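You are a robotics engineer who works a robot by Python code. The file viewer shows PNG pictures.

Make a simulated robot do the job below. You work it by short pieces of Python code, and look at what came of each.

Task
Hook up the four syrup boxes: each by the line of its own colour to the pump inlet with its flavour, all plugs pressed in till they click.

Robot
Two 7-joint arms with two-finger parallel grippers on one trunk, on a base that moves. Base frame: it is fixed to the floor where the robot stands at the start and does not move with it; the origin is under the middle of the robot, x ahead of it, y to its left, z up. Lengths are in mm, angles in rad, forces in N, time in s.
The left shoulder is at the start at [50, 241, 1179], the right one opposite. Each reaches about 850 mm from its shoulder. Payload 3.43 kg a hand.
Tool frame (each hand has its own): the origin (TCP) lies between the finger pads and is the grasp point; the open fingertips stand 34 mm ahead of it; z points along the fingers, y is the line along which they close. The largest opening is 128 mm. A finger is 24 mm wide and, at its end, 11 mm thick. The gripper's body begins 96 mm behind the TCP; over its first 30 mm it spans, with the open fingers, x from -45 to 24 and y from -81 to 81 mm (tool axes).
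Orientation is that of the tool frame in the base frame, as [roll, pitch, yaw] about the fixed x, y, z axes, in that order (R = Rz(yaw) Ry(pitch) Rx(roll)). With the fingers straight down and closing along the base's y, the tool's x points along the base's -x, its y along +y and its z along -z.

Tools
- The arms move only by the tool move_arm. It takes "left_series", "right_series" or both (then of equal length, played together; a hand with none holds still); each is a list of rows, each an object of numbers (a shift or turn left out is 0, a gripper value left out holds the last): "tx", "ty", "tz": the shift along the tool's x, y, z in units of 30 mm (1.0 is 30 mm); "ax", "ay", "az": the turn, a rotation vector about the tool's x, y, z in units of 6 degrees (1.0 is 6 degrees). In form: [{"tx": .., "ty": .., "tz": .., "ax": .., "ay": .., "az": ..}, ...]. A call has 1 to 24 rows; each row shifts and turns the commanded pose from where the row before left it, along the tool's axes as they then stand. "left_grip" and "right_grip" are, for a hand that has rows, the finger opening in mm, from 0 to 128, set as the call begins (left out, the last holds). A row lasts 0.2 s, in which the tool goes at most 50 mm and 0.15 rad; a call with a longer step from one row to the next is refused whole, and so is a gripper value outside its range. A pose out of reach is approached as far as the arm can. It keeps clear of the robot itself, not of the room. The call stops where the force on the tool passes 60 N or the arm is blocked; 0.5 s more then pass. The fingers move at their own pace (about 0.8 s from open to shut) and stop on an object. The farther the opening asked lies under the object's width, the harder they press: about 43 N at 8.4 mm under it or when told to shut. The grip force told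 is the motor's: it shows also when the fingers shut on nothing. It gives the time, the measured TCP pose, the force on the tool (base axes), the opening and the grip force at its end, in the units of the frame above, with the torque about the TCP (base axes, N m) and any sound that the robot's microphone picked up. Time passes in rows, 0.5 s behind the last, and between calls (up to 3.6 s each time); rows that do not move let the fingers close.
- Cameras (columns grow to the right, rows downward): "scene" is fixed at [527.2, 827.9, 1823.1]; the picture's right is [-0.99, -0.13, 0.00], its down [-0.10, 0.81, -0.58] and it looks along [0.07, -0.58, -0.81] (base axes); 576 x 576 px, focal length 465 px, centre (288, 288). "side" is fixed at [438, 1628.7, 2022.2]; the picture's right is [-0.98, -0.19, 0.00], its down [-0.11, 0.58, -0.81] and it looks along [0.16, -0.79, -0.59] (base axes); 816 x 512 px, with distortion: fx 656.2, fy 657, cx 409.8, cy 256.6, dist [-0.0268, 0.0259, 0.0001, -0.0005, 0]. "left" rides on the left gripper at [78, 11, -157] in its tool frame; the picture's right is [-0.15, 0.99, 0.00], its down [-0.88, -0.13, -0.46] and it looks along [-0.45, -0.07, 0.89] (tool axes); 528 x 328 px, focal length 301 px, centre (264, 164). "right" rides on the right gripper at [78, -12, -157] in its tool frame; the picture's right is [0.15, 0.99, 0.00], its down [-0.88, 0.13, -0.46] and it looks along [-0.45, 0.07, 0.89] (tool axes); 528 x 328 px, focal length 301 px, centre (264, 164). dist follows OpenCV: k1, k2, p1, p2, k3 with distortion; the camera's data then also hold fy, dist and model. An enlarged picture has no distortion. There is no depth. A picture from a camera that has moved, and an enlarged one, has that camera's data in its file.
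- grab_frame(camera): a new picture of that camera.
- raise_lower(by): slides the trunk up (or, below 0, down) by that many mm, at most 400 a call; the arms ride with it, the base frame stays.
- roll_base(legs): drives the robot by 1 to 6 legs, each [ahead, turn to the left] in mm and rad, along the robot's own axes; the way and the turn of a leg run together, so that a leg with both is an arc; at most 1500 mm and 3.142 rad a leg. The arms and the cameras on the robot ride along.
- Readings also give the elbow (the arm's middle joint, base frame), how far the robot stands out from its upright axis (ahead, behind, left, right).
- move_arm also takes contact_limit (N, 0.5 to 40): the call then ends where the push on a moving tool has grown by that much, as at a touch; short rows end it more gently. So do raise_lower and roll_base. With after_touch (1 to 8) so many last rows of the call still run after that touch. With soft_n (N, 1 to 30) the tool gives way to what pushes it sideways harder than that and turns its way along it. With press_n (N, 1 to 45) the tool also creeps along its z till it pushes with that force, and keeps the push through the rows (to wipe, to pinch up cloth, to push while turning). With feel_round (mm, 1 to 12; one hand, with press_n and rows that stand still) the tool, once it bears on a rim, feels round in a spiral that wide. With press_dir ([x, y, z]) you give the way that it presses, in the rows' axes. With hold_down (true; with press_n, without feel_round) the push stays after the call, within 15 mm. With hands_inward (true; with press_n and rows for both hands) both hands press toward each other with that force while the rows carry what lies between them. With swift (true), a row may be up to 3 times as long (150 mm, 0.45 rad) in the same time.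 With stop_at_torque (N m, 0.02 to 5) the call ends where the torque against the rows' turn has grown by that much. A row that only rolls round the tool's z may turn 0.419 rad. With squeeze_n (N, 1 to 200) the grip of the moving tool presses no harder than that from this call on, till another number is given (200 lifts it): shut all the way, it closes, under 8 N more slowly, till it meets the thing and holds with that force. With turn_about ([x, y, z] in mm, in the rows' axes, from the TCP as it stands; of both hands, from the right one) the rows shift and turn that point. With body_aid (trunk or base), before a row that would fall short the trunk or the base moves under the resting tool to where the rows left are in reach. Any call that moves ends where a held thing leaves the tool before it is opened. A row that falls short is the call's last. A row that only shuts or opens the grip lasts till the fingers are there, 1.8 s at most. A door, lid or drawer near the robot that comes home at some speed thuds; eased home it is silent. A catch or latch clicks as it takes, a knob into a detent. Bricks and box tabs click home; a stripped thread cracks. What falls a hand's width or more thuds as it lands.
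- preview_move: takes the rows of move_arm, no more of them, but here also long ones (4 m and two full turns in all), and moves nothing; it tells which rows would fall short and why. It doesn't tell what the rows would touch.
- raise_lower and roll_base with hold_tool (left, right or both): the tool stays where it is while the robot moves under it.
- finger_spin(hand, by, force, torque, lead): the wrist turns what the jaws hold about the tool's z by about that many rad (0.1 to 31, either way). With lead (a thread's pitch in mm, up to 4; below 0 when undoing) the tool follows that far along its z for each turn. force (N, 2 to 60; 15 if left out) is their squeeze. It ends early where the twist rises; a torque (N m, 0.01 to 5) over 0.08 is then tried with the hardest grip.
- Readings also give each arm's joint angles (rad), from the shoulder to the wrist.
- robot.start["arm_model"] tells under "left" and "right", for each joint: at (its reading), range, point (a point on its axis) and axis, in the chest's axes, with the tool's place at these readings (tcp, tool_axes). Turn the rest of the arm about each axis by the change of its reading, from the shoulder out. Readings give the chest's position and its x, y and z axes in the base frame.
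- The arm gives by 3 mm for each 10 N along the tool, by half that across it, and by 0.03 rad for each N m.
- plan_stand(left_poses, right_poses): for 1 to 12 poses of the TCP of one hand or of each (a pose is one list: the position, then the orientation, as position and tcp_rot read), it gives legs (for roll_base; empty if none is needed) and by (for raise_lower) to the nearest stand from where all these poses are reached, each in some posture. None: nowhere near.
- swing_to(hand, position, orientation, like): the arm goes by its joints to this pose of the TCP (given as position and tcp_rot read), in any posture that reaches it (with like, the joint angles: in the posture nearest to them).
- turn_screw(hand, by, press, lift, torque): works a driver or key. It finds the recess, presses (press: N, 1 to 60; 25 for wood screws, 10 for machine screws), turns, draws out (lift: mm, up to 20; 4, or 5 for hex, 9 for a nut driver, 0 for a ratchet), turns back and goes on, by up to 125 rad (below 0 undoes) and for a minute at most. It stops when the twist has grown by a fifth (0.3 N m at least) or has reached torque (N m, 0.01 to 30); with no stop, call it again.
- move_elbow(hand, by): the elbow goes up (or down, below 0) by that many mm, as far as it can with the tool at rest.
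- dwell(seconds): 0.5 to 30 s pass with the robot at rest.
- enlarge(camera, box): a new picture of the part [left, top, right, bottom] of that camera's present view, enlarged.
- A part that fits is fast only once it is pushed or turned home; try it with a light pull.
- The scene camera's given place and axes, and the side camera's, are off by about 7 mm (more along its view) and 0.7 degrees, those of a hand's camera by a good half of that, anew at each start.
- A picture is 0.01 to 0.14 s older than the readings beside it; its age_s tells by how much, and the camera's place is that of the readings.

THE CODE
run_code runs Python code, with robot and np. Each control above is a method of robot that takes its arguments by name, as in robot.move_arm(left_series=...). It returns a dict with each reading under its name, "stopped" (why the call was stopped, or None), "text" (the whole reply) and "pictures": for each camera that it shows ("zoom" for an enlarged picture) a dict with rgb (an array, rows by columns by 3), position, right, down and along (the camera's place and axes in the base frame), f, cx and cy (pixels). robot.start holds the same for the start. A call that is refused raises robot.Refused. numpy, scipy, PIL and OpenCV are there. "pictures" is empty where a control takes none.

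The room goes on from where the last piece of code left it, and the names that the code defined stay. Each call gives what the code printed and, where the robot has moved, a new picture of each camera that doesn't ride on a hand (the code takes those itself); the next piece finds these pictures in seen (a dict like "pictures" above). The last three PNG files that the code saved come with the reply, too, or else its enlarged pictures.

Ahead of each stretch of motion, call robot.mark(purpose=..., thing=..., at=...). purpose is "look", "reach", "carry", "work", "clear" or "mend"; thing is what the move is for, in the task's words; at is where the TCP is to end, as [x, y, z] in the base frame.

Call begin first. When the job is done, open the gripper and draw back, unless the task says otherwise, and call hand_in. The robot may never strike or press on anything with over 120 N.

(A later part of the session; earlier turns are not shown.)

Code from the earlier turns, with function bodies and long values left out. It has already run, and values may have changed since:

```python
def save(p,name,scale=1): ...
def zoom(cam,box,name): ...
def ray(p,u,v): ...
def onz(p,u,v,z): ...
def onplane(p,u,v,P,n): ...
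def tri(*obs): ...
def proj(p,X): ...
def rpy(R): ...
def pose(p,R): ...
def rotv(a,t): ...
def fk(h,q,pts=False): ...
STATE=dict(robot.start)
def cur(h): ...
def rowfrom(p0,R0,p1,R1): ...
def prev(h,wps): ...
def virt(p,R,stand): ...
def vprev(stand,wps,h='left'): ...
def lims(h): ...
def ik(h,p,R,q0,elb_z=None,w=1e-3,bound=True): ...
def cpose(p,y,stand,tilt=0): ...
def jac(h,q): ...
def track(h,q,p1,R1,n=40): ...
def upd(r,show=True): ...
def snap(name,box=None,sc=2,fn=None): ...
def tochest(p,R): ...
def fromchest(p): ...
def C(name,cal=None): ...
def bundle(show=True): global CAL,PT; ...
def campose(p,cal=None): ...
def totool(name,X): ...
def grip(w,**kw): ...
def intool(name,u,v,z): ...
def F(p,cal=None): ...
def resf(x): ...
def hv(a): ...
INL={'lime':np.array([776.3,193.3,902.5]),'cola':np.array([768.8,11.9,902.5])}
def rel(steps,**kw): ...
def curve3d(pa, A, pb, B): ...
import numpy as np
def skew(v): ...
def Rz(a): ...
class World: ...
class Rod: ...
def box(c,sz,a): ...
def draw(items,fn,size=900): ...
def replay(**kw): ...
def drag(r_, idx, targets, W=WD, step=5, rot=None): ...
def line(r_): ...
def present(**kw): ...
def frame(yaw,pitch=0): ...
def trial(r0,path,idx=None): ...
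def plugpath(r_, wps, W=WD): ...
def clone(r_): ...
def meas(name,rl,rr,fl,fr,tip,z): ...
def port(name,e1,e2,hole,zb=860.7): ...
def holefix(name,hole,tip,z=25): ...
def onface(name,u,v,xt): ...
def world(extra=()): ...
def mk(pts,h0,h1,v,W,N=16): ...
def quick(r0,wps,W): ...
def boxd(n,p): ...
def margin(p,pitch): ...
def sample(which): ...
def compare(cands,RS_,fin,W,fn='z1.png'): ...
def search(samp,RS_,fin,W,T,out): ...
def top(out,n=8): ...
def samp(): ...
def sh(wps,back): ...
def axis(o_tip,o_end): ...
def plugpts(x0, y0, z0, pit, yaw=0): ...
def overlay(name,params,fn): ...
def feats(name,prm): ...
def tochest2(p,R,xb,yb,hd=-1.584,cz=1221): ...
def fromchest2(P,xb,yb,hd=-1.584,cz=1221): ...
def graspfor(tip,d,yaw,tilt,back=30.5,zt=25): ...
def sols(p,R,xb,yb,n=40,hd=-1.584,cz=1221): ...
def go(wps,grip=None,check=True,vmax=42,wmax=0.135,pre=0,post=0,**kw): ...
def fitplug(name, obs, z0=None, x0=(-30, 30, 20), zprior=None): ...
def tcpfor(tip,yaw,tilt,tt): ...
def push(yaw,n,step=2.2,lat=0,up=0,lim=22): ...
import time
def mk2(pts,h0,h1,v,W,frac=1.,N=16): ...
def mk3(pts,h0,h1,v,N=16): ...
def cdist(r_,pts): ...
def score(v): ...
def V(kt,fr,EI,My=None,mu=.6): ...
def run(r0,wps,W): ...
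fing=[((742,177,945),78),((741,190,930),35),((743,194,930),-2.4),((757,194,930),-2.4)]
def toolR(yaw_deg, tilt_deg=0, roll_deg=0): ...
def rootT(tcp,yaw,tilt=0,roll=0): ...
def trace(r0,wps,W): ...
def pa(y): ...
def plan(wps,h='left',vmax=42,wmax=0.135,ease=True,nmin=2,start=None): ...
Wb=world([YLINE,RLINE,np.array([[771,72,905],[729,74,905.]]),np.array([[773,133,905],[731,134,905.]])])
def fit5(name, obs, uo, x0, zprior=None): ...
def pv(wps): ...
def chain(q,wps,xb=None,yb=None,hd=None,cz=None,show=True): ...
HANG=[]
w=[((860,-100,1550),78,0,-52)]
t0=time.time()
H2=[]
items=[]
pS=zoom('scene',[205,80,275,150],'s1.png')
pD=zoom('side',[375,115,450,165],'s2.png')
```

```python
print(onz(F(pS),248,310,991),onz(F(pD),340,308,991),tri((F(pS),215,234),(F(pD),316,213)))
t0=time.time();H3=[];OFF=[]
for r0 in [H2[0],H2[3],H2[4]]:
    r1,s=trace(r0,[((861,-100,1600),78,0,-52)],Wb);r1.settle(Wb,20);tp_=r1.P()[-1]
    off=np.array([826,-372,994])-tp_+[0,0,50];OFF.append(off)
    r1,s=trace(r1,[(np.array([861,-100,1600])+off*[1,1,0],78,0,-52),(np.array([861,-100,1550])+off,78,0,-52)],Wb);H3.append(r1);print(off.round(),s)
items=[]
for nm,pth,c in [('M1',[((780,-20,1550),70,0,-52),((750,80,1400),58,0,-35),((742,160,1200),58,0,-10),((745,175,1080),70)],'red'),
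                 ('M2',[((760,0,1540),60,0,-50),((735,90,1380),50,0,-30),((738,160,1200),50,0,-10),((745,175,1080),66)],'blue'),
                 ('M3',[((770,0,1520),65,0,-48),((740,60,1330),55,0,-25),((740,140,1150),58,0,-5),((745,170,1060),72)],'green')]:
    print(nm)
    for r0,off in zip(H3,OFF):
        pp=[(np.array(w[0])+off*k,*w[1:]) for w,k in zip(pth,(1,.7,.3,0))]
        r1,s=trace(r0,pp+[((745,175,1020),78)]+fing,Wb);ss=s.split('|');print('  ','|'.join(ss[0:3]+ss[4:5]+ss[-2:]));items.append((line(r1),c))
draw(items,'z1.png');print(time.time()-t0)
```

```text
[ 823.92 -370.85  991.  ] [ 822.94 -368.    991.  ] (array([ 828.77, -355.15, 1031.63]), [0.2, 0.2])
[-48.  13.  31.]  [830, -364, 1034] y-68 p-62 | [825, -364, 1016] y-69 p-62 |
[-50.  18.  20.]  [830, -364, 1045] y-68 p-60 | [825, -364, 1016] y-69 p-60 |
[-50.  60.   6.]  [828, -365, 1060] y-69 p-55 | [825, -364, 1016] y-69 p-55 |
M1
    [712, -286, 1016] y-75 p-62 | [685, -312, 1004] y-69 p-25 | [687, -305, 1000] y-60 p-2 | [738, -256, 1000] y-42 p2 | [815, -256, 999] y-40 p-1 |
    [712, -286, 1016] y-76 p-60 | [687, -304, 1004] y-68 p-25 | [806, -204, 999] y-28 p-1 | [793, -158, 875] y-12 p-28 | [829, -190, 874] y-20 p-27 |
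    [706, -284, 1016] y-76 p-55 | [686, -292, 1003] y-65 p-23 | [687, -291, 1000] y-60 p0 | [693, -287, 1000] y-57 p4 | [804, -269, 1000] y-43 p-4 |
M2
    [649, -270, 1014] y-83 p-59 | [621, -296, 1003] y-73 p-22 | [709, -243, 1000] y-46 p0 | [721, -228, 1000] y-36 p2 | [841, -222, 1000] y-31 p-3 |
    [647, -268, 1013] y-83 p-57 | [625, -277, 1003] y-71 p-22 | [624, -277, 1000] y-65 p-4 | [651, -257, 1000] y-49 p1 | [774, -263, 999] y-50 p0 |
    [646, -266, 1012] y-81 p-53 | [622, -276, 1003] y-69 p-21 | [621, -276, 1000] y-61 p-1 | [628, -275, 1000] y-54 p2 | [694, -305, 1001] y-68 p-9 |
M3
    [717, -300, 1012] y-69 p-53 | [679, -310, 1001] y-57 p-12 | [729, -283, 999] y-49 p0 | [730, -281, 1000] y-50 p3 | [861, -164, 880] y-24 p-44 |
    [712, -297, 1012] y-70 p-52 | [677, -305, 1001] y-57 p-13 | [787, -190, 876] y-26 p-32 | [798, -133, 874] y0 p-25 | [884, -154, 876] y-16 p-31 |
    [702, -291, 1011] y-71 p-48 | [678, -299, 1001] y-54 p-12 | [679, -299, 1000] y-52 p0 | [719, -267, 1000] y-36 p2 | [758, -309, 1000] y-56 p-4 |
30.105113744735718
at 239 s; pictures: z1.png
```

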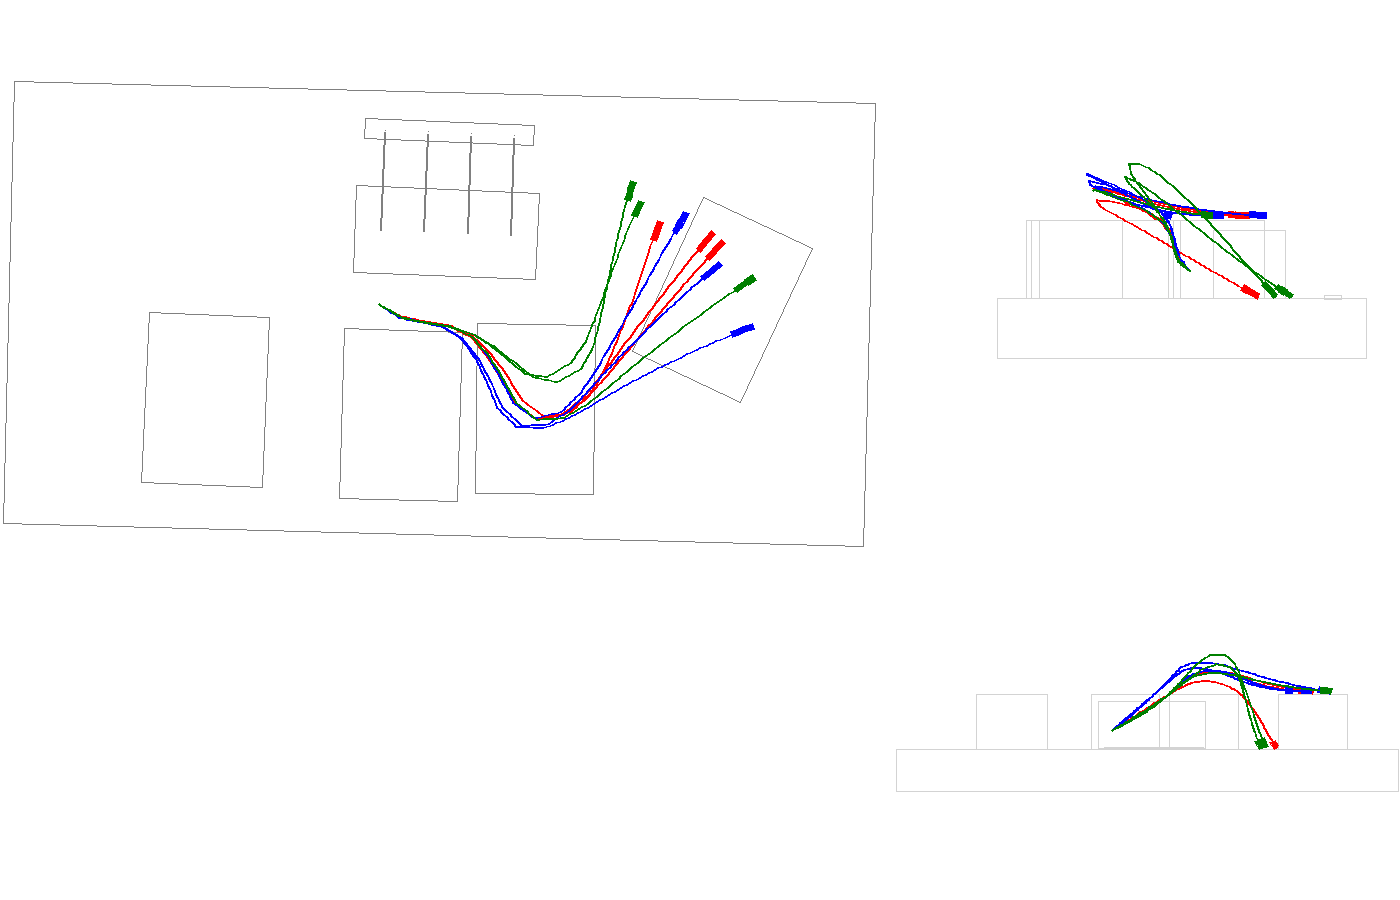

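```python
w=[((785,-75,1540),68,0,-52),((750,40,1410),57,0,-40),((742,125,1260),55,0,-20)]
chain(STATE['left_joint angles'],w+[((745,172,1090),68),((745,175,1020),78)]+fing)
r=go(w,vmax=22,wmax=0.09)
pS=zoom('scene',[170,80,370,280],'s1.png');pD=zoom('side',[330,70,570,250],'s2.png')
```

```text
[ 785  -75 1540] (68, 0, -52) q [ 2.36  0.18  0.46  1.29 -1.59 -1.84  0.88] m 0.17 err 0.0 elb [ 473. -132. 1451.] min z 1448
   [ 750   40 1410] (57, 0, -40) q [ 2.41  0.26  0.48  1.72 -1.84 -1.96  0.18] m 0.05 err 0.0 elb [ 497. -115. 1457.] min z 1449
   [ 742  125 1260] (55, 0, -20) q [ 2.38  0.5   0.63  1.9  -2.04 -1.79 -0.22] m 0.05 err 0.0 elb [ 566. -103. 1427.] min z 1427
   [ 745  172 1090] (68,) q [ 2.14  0.75  1.09  1.98 -1.97 -1.48 -0.06] m 0.22 err 0.0 elb [ 632. -106. 1347.] min z 1346
   [ 745  175 1020] (78,) q [ 2.1   0.81  1.3   2.03 -1.84 -1.31  0.07] m 0.48 err 0.0 elb [ 646.  -99. 1329.] min z 1328
   [742 177 945] (78,) q [ 2.1   0.9   1.51  2.03 -1.71 -1.1   0.01] m 0.47 err 0.0 elb [ 664.  -81. 1314.] min z 1314
   [741 190 930] (35,) q [ 2.15  0.96  1.51  2.01 -1.7  -1.05 -0.77] m 0.48 err 0.0 elb [ 673.  -63. 1313.] min z 1313
   [743 194 930] (-2.4,) q [ 2.19  0.97  1.49  2.   -1.72 -1.03 -1.42] m 0.50 err 0.0 elb [ 675.  -57. 1317.] min z 1313
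   [757 194 930] (-2.4,) q [ 2.18  0.98  1.49  1.95 -1.74 -1.04 -1.38] m 0.51 err 0.0 elb [ 677.  -55. 1314.] min z 1314
t 245.3 stop None L [741.6, 125.0, 1259.4] [-2.795, -0.002, -2.185] F [-0.2, -0.1, -0.8] Tq [0.01, -0.06, 0.04] w 17.2 43.4
   q [2.531, 0.335, 0.728, 1.899, -2.175, -1.599, -0.112] elb [521.9, -87.6, 1466.5] base [165.3, 117.0, -1.563] chest [164.6, 112.7, 1223.9]
   * left joints allow a turn about the tool's z of [3.316, -3.316]
   * stops so far 1
at 245 s; pictures: scene, side, s1.png, s2.png
```

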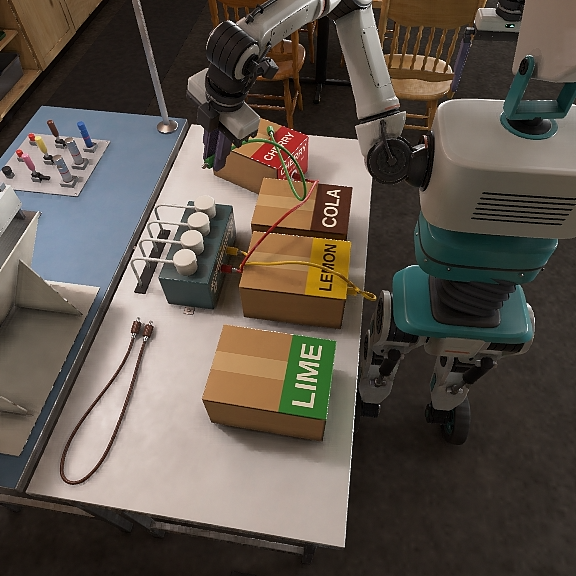

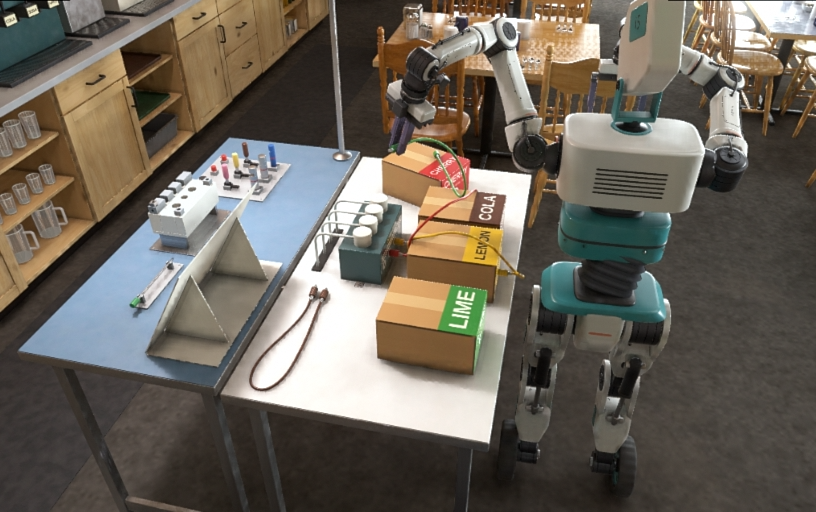

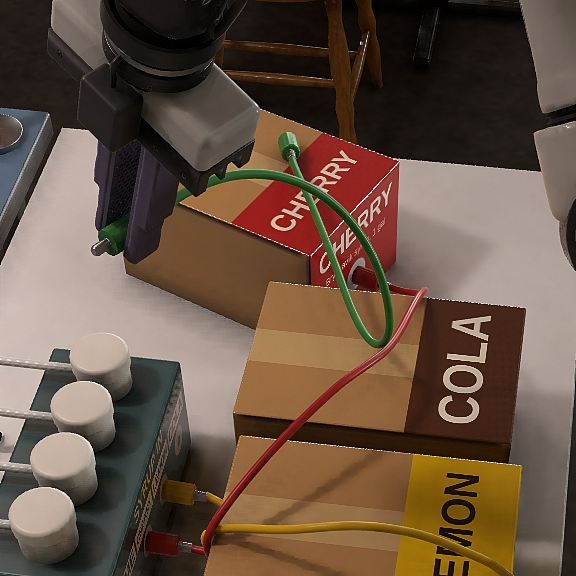

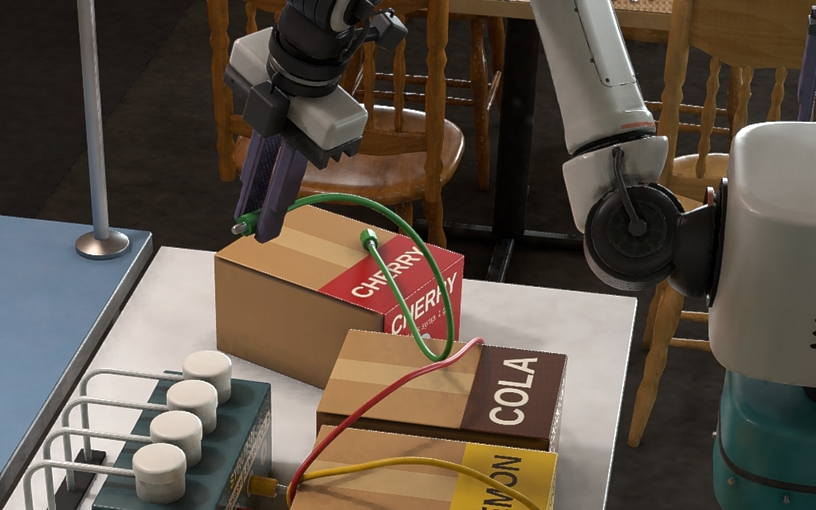

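```python
print(tri((F(pS),288,145),(F(pD),369,239)),tri((F(pS),379,345),(F(pD),440,358)))
t0=time.time();H4=[]
for r0,off in zip(H3,OFF):
    pp=[(np.array(w_[0])+off*k,*w_[1:]) for w_,k in zip(w,(1,.6,0))]
    r1,s=trace(r0,pp,Wb);H4.append(r1);print(s,r1.P()[66].round())
items=[]
for nm,hh,c in [('78',78,'red'),('95',95,'blue'),('108',108,'green')]:
    pth=[((745,190,1120),hh-8),((745,215,1020),hh),((744,215,940),hh),((742,204,931),45),((743,194,930),-2.4),((757,194,930),-2.4)]
    for r0 in H4:
        r1,o=run(r0,pth,Wb);P=r1.P();print(nm,[x.tolist() for x in o[2:]],P[-3].round());items.append((line(r1),c))
draw(items,'z1.png');print(time.time()-t0)
```

```text
(array([ 709.23, -313.6 ,  996.48]), [0.4, 0.4]) (array([ 586.2 ,    8.08, 1039.19]), [0.6, 0.6])
 [720, -351, 1014] y-74 p-59 | [670, -361, 977] y-77 p-37 | [669, -362, 991] y-74 p-6 | [ 566.  -50. 1015.]
 [716, -349, 1013] y-75 p-57 | [648, -352, 977] y-80 p-36 | [603, -266, 879] y-86 p-42 | [ 524.   10. 1027.]
 [707, -347, 1012] y-76 p-53 | [640, -348, 978] y-80 p-34 | [595, -281, 879] y-79 p-39 | [ 518.   -3. 1034.]
78 [[-15.0, 103.0, 11.0], [-19.0, 120.0, -74.0], [-5.0, 165.0, -247.0], [-5.0, 136.0, -192.0]] [ 663. -356.  995.]
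78 [[-45.0, 107.0, 31.0], [-37.0, 141.0, -54.0], [-19.0, 162.0, -156.0], [-16.0, 124.0, -81.0]] [ 598. -267.  877.]
78 [[-58.0, 135.0, 46.0], [-49.0, 181.0, -71.0], [-16.0, 260.0, -284.0], [-24.0, 224.0, -213.0]] [ 591. -282.  876.]
95 [[-22.0, 77.0, 64.0], [-23.0, 92.0, -82.0], [-6.0, 140.0, -261.0], [-6.0, 119.0, -200.0]] [ 678. -366.  994.]
95 [[-51.0, 67.0, 49.0], [-52.0, 106.0, -82.0], [-16.0, 141.0, -185.0], [-19.0, 120.0, -118.0]] [ 600. -262.  873.]
95 [[-61.0, 112.0, 92.0], [-52.0, 174.0, -77.0], [-17.0, 254.0, -290.0], [-25.0, 219.0, -218.0]] [ 591. -283.  876.]
108 [[-29.0, 66.0, 85.0], [-25.0, 90.0, -83.0], [-6.0, 139.0, -262.0], [-8.0, 119.0, -203.0]] [ 851. -278. 1000.]
108 [[-48.0, 48.0, 87.0], [-53.0, 96.0, -94.0], [-14.0, 131.0, -193.0], [-16.0, 114.0, -129.0]] [ 599. -269.  877.]
108 [[-66.0, 62.0, 116.0], [-66.0, 123.0, -113.0], [-18.0, 205.0, -327.0], [-29.0, 183.0, -249.0]] [ 592. -284.  876.]
20.59149694442749
at 245 s; pictures: z1.png
```

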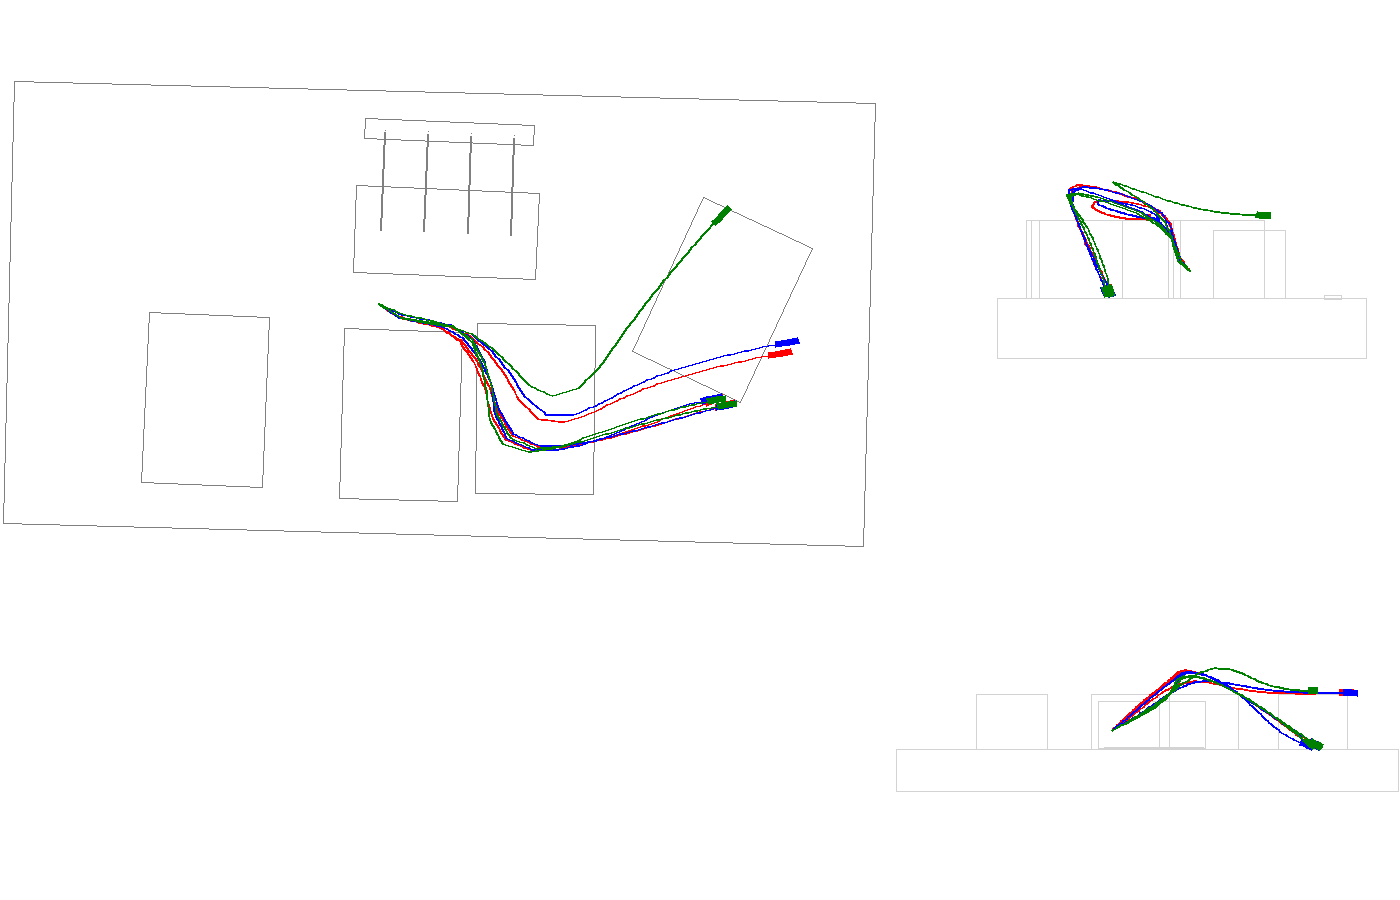

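```python
r=go([((746,190,1130),88,0,-4),((746,215,1030),100),((745,215,965),100)],vmax=28,wmax=0.11)
pS=zoom('scene',[170,100,370,300],'s1.png');snap('h6',None,2,'h1.png')
def tq():
    p,R=cur('left');M=np.array(STATE['left_wrist_torque']);Fo=np.array(STATE['left_ft_force'])
    print('torque about the grip in tool axes (roll,pitch,yaw)',(R.T@(M-np.cross(R[:,2]*.025,Fo))).round(2),'F tool',(R.T@Fo).round(1))
tq()
```

```text
t 248.4 stop None L [748.9, 213.7, 964.2] [3.138, -0.006, -1.403] F [-1.3, -0.6, 0.4] Tq [-0.06, 0.0, -0.09] w 17.2 43.3
   q [2.377, 0.967, 1.274, 1.957, -1.854, -1.059, 0.382] elb [672.6, -39.3, 1341.1] base [165.3, 117.0, -1.563] chest [164.3, 111.8, 1223.9]
   * left joints allow a turn about the tool's z of [3.665, -2.618]
   * stops so far 1
torque about the grip in tool axes (roll,pitch,yaw) [0.02 0.05 0.09] F tool [ 0.4  1.4 -0.4]
at 249 s; pictures: scene, side, s1.png, h1.png
```

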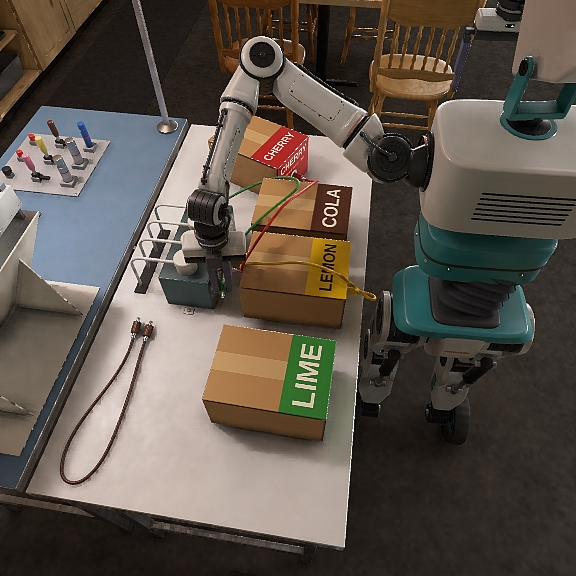

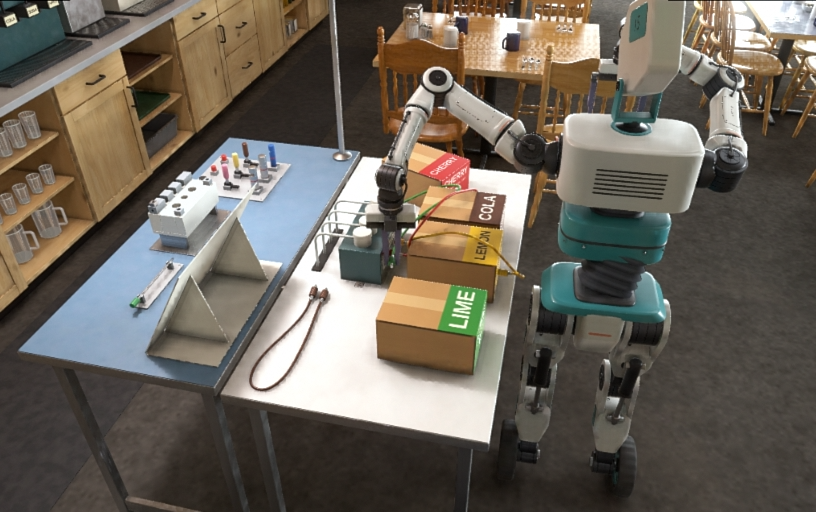

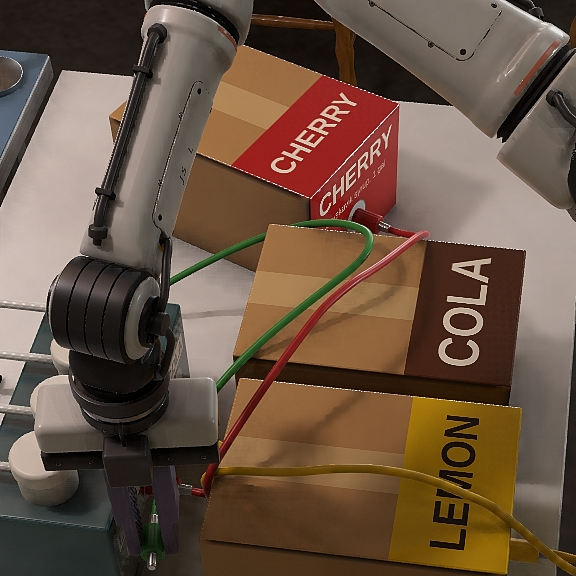

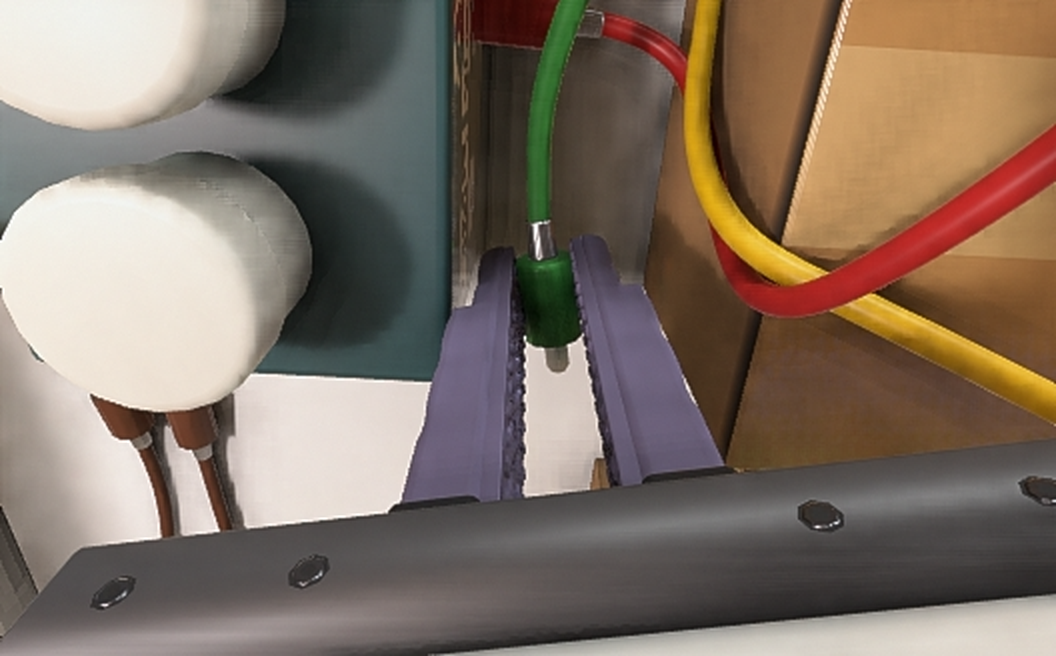

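```python
r=go([((745,210,948),76),((741.5,204,932),40),((739,197.5,929.5),-3.0)],vmax=20,wmax=0.11)
tq();snap('h7z',[215,120,335,210],2,'h2.png');snap('h7',None,2,'h1.png')
TT=np.array([-30.7,-.5,25.3]);p,R=cur('left');print(INL['lime']-(p+R@TT))
```

```text
t 252.6 stop None L [739.4, 197.5, 929.2] [3.139, 0.01, 3.102] F [5.4, -3.2, 1.5] Tq [-0.05, -0.05, 0.3] w 17.2 42.5
   q [2.597, 0.944, 1.302, 2.014, -1.876, -0.798, -1.401] elb [672.3, -14.2, 1370.8] base [165.3, 117.0, -1.563] chest [165.7, 111.9, 1224.1]
   * left joints allow a turn about the tool's z of [1.745, -4.363]
   * stops so far 1
torque about the grip in tool axes (roll,pitch,yaw) [-0.03  0.09 -0.3 ] F tool [-5.5 -3.  -1.5]
[ 5.99 -2.54  0.79]
at 253 s; pictures: scene, side, h2.png, h1.png
```

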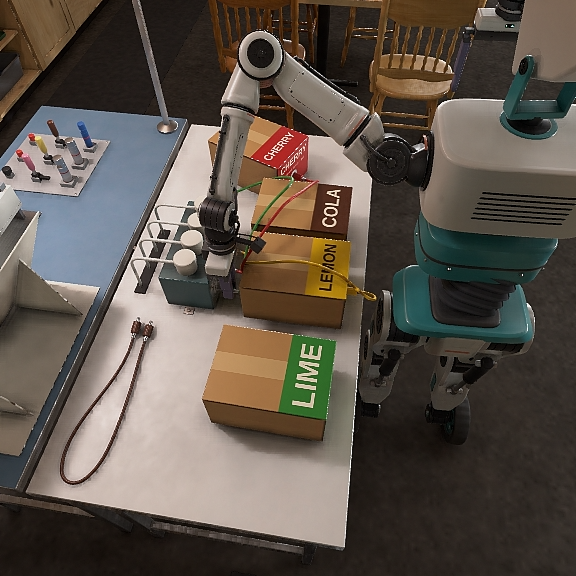

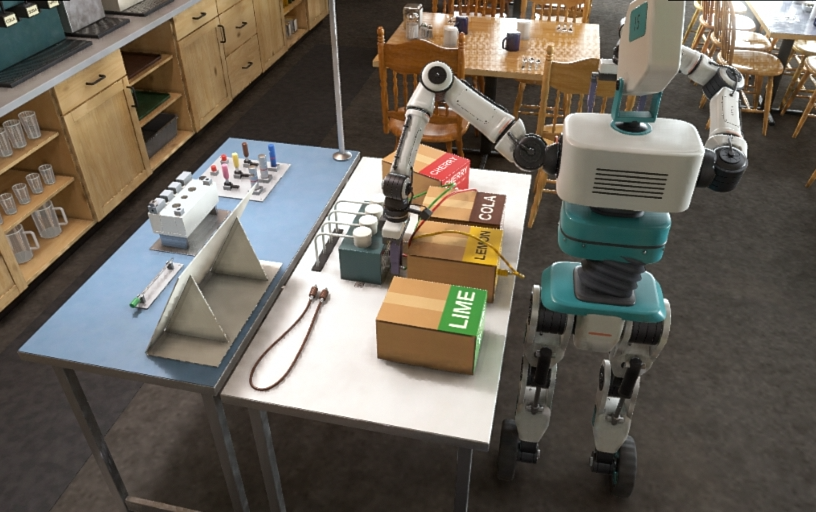

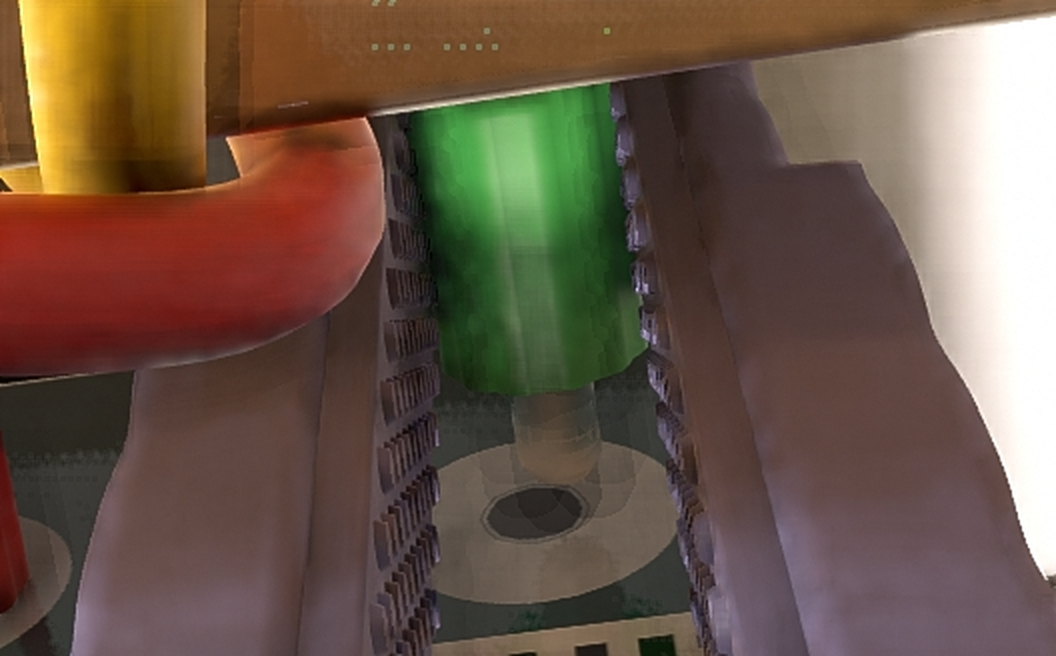

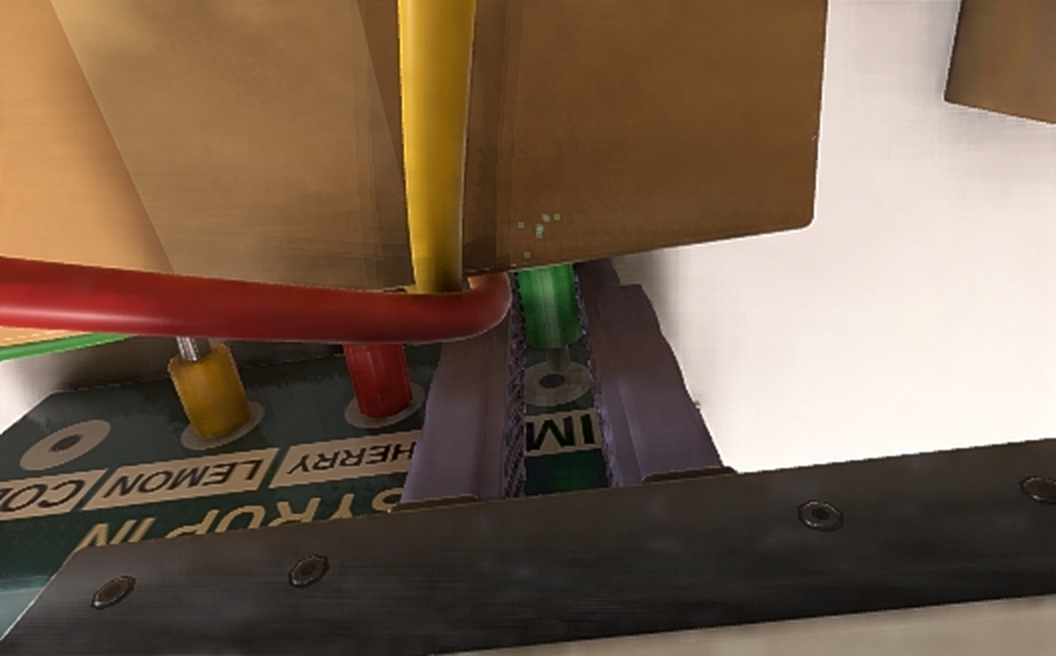

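```python
dd=holefix('h7z',(535,513),(558,463),z=25.5)
r=rel([(-1.2,dd[1]/2,0.3),(-1.2,dd[1]/2,0.3)])
snap('h8z',[215,120,335,210],2,'h2.png');p,R=cur('left');print(INL['lime']-(p+R@TT))
```

```text
hole [-36.16  -3.12  25.5 ] tip [-30.92  -0.24  25.5 ] diff [-5.23 -2.88  0.  ]
t 253.9 stop None L [742.1, 194.3, 928.3] [3.135, 0.012, 3.099] F [4.8, -0.9, -0.2] Tq [-0.02, -0.05, 0.16] w 17.2 43.2
   q [2.59, 0.937, 1.316, 2.011, -1.883, -0.792, -1.389] elb [665.5, -13.9, 1371.1] base [165.3, 117.1, -1.563] chest [165.8, 112.0, 1224.1]
   * left joints allow a turn about the tool's z of [1.745, -4.363]
   * stops so far 1
[3.24 0.65 1.63]
at 254 s; pictures: scene, side, h2.png
```

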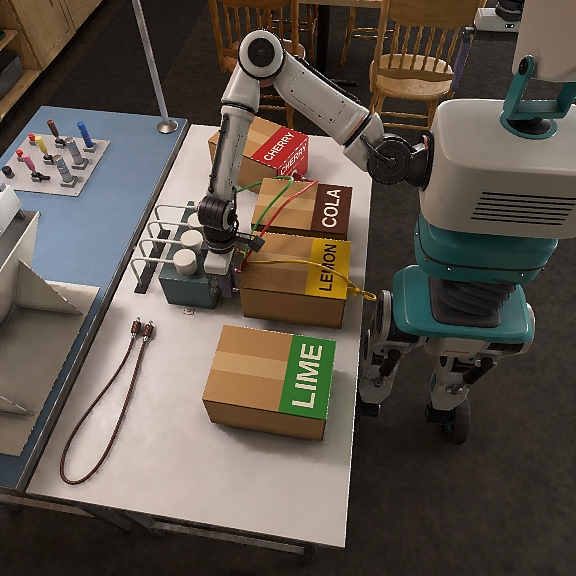

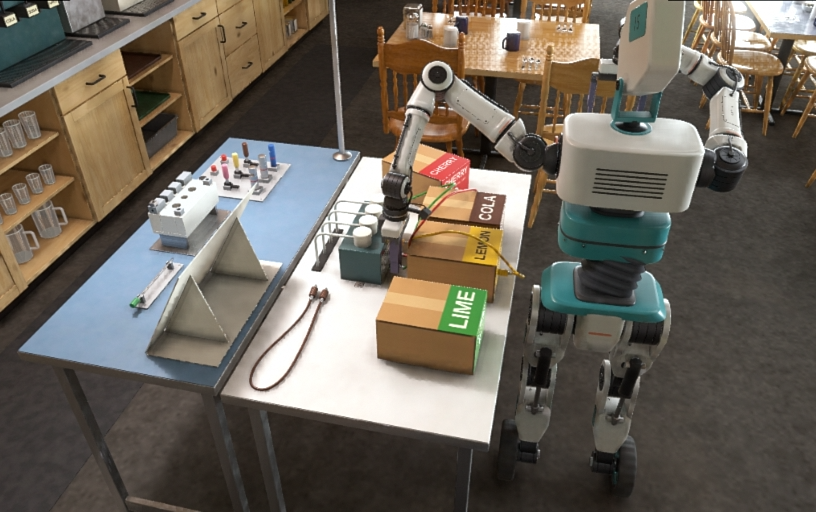

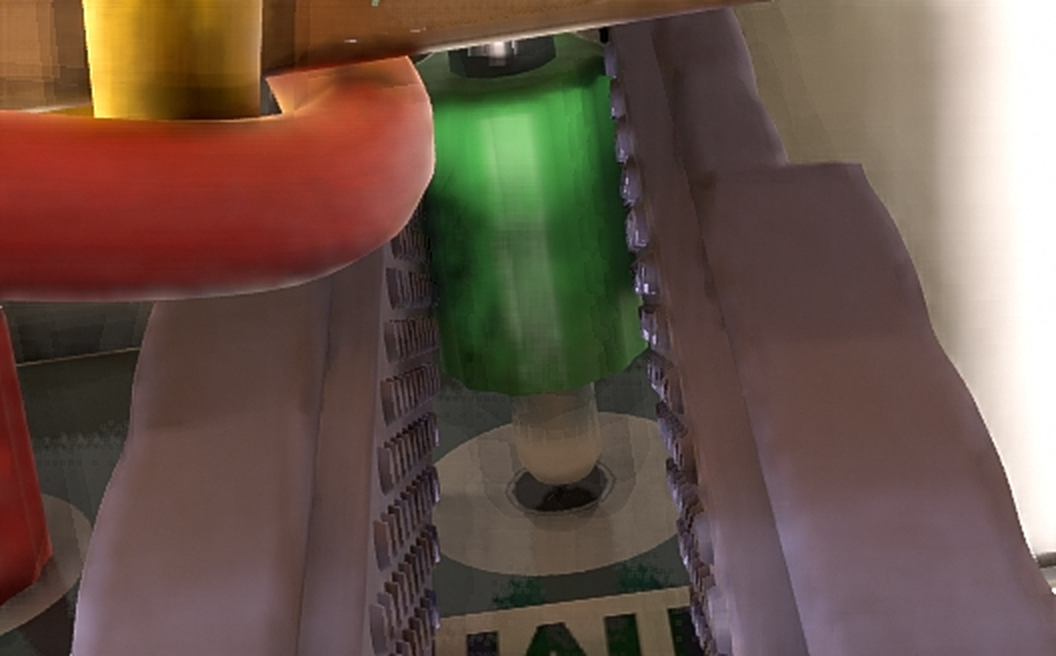

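```python
robot.mark(purpose='work',thing='green plug into the lime inlet',at=[758,193.7,929])
r=push(-2.4,13,lat=-0.1,up=0.2,lim=22)
snap('h9z',[215,120,335,210],2,'h2.png')
```

```text
t 257.0 stop None L [757.4, 193.1, 929.1] [-3.139, -0.018, 3.099] F [-17.6, -3.8, 4.5] Tq [0.0, 0.5, 0.1] w 17.2 42.4
   q [2.553, 0.97, 1.339, 1.911, -1.957, -0.85, -1.276] elb [672.7, -18.5, 1357.8] base [165.2, 117.0, -1.563] chest [162.7, 112.4, 1224.2]
   * left joints allow a turn about the tool's z of [1.92, -4.363]
   * heard snap
   * stops so far 1
at 257 s; pictures: scene, side, h2.png
```

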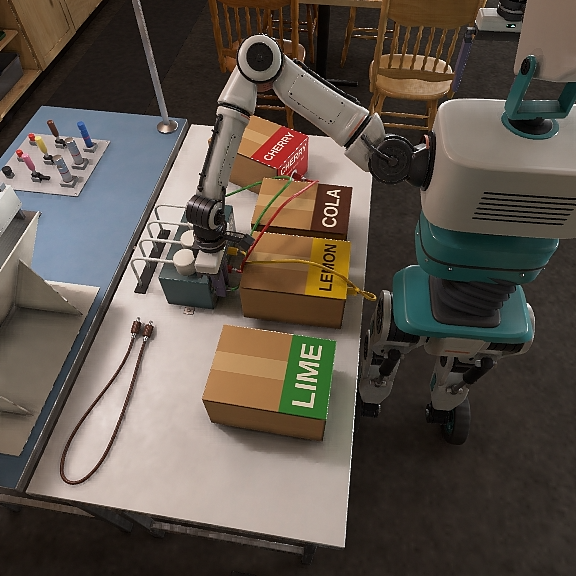

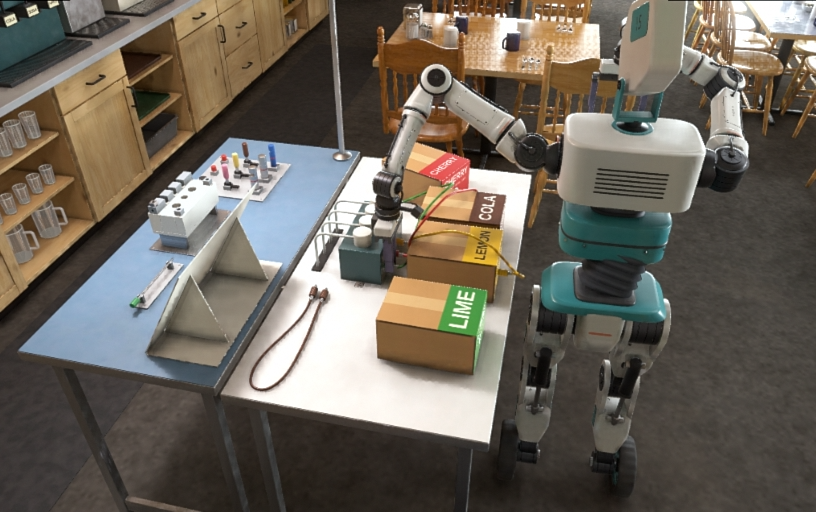

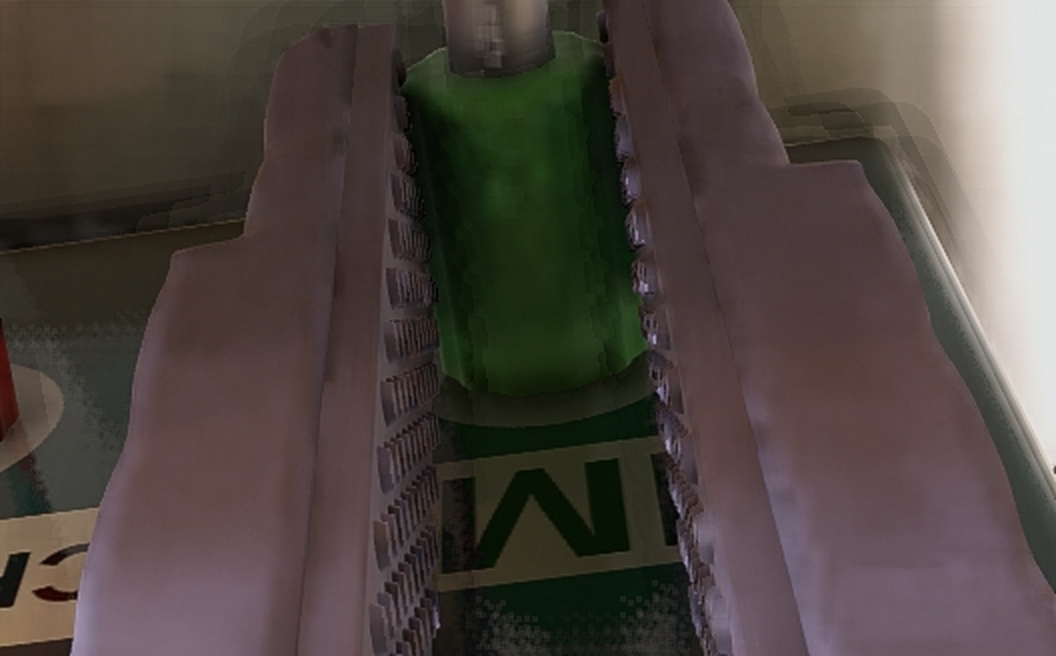

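```python
robot.mark(purpose='work',thing='light pull on the green plug in the lime inlet',at=[757,193,929])
r=rel([(5,0,0),(6,0,0),(4,0,0),(2.5,0,0),(0,0,0),(0,0,0)])
snap('h10z',[215,120,335,210],2,'h2.png')
if abs(STATE['left_position'][0]-757)<2.5:
    robot.mark(purpose='clear',thing='green plug in the lime inlet',at=[800,-60,1120])
    w=[((754,193,975),-2.4),((754,188,1060),-2.4),((775,80,1125),0),((810,-70,1125),5)]
    chain(STATE['left_joint angles'],w)
    r=go(w,grip=30,pre=1)
    snap('i0',None,2,'h1.png');pS=zoom('scene',[130,130,330,330],'s1.png')
```

```text
t 258.3 stop None L [755.5, 194.7, 929.3] [3.138, 0.011, 3.097] F [9.7, -3.5, -1.4] Tq [-0.02, 0.0, 0.11] w 17.2 43.4
   q [2.592, 0.948, 1.319, 1.96, -1.913, -0.805, -1.337] elb [671.6, -14.7, 1367.6] base [165.4, 117.0, -1.563] chest [166.1, 110.7, 1223.3]
   * left_mean force [9.19, -3.24, -1.03]
   * right_mean force [-0.12, 0.09, -0.13]
   * left joints allow a turn about the tool's z of [1.745, -4.363]
   * stops so far 1
   [754 193 975] (-2.4,) q [ 2.55  0.85  1.26  1.98 -2.01 -0.93 -1.26] m 0.38 err 0.0 elb [ 653.  -31. 1384.] min z 1367
   [ 754  188 1060] (-2.4,) q [ 2.5   0.7   1.11  1.96 -2.14 -1.15 -1.18] m 0.42 err 0.0 elb [ 622.  -57. 1409.] min z 1385
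   [ 775   80 1125] (0,) q [ 2.32  0.45  1.22  1.88 -2.2  -1.36 -0.82] m 0.48 err 0.0 elb [ 561. -124. 1412.] min z 1409
   [ 810  -70 1125] (5,) q [ 2.12  0.33  1.44  1.63 -2.09 -1.49 -0.32] m 0.52 err 0.0 elb [ 528. -173. 1376.] min z 1376
t 263.0 stop None L [806.6, -69.7, 1122.8] [-3.142, -0.007, -3.062] F [-0.4, -0.6, -0.1] Tq [-0.05, 0.01, -0.02] w 30.1 0.0
   q [2.103, 0.33, 1.429, 1.648, -2.07, -1.497, -0.353] elb [528.9, -179.1, 1371.0] base [165.3, 117.0, -1.563] chest [165.1, 112.0, 1223.9]
   * left joints allow a turn about the tool's z of [3.142, -3.491]
   * stops so far 1
at 263 s; pictures: scene, side, h2.png, h1.png, s1.png
```

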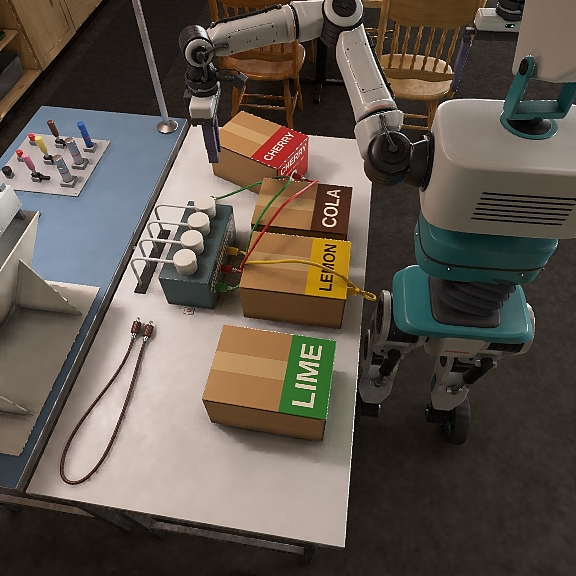

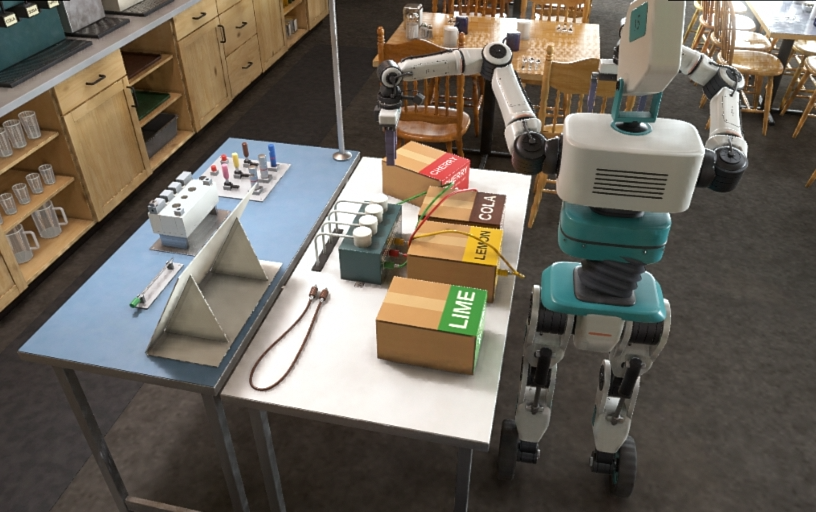

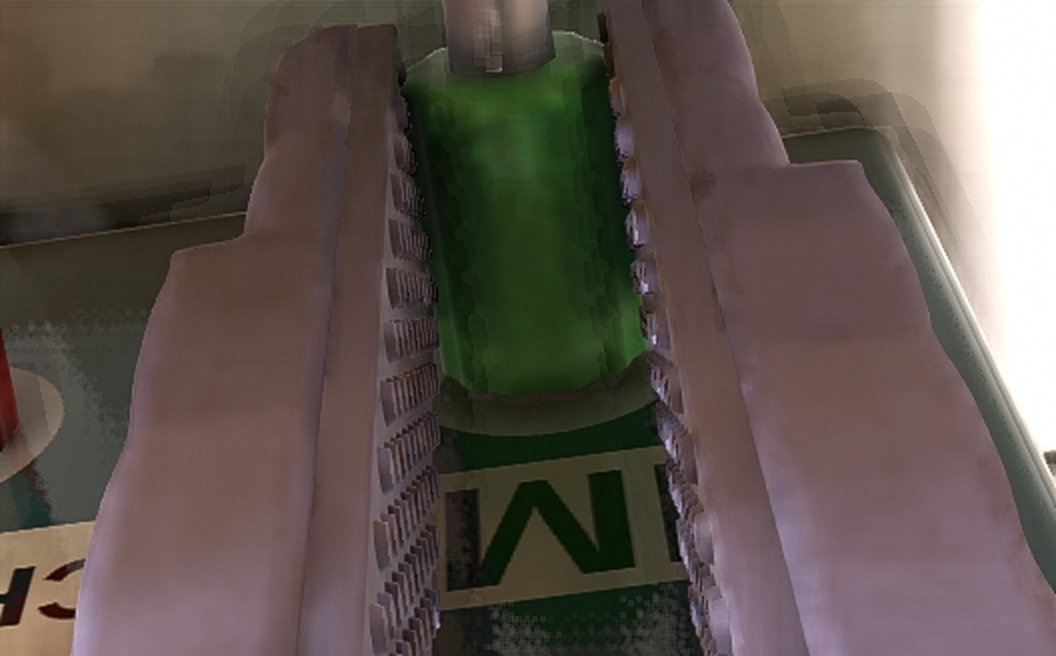

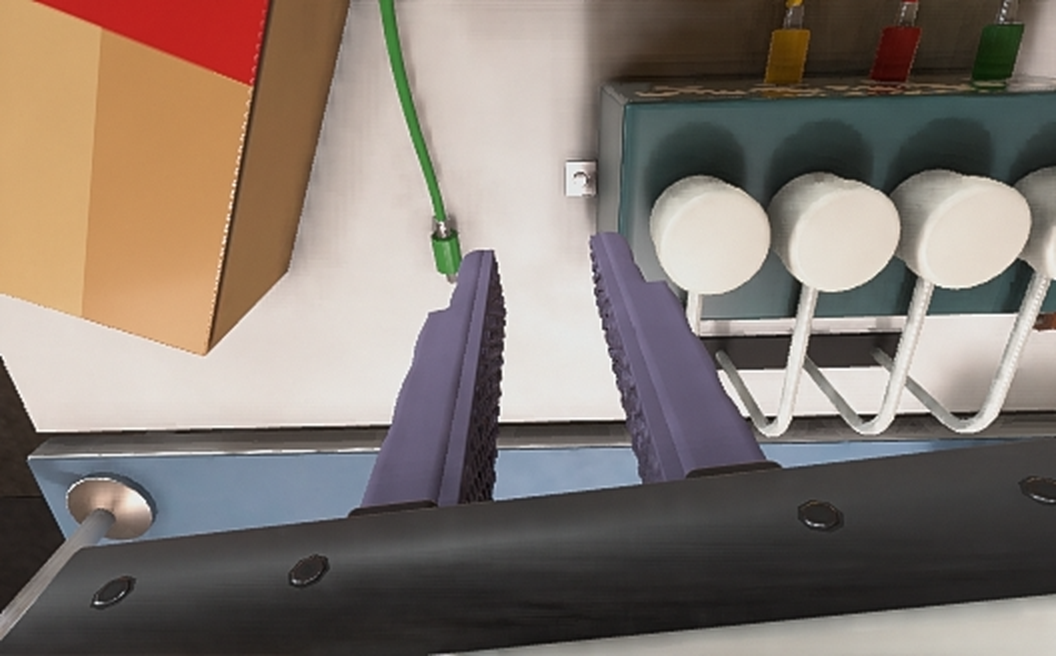

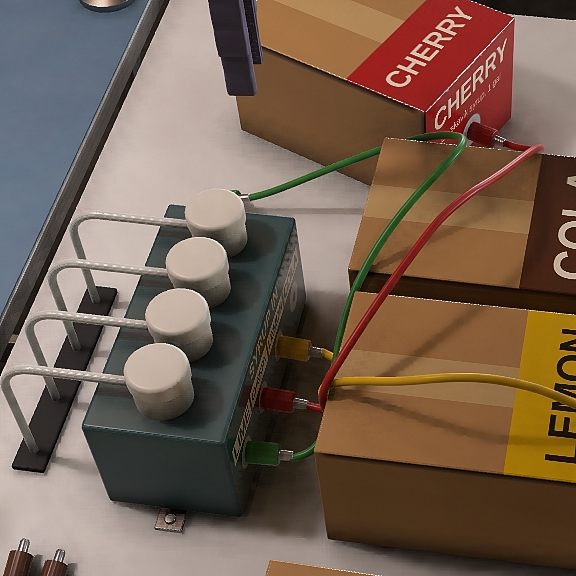

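```python
snap('i0z',[195,95,255,145],2,'h1.png')
pD=zoom('side',[350,165,500,265],'s2.png')
print(onz(C('i0'),453,279,864),onz(C('i0'),441,218,888),tri((C('i0'),441,219),(F(pS),249,198)))
```

```text
[ 892.92 -137.37  864.  ] [ 839.81 -136.24  888.  ] (array([ 845.14, -138.11,  876.92]), [1.5, 1.5])
at 263 s; pictures: h1.png, s2.png
```

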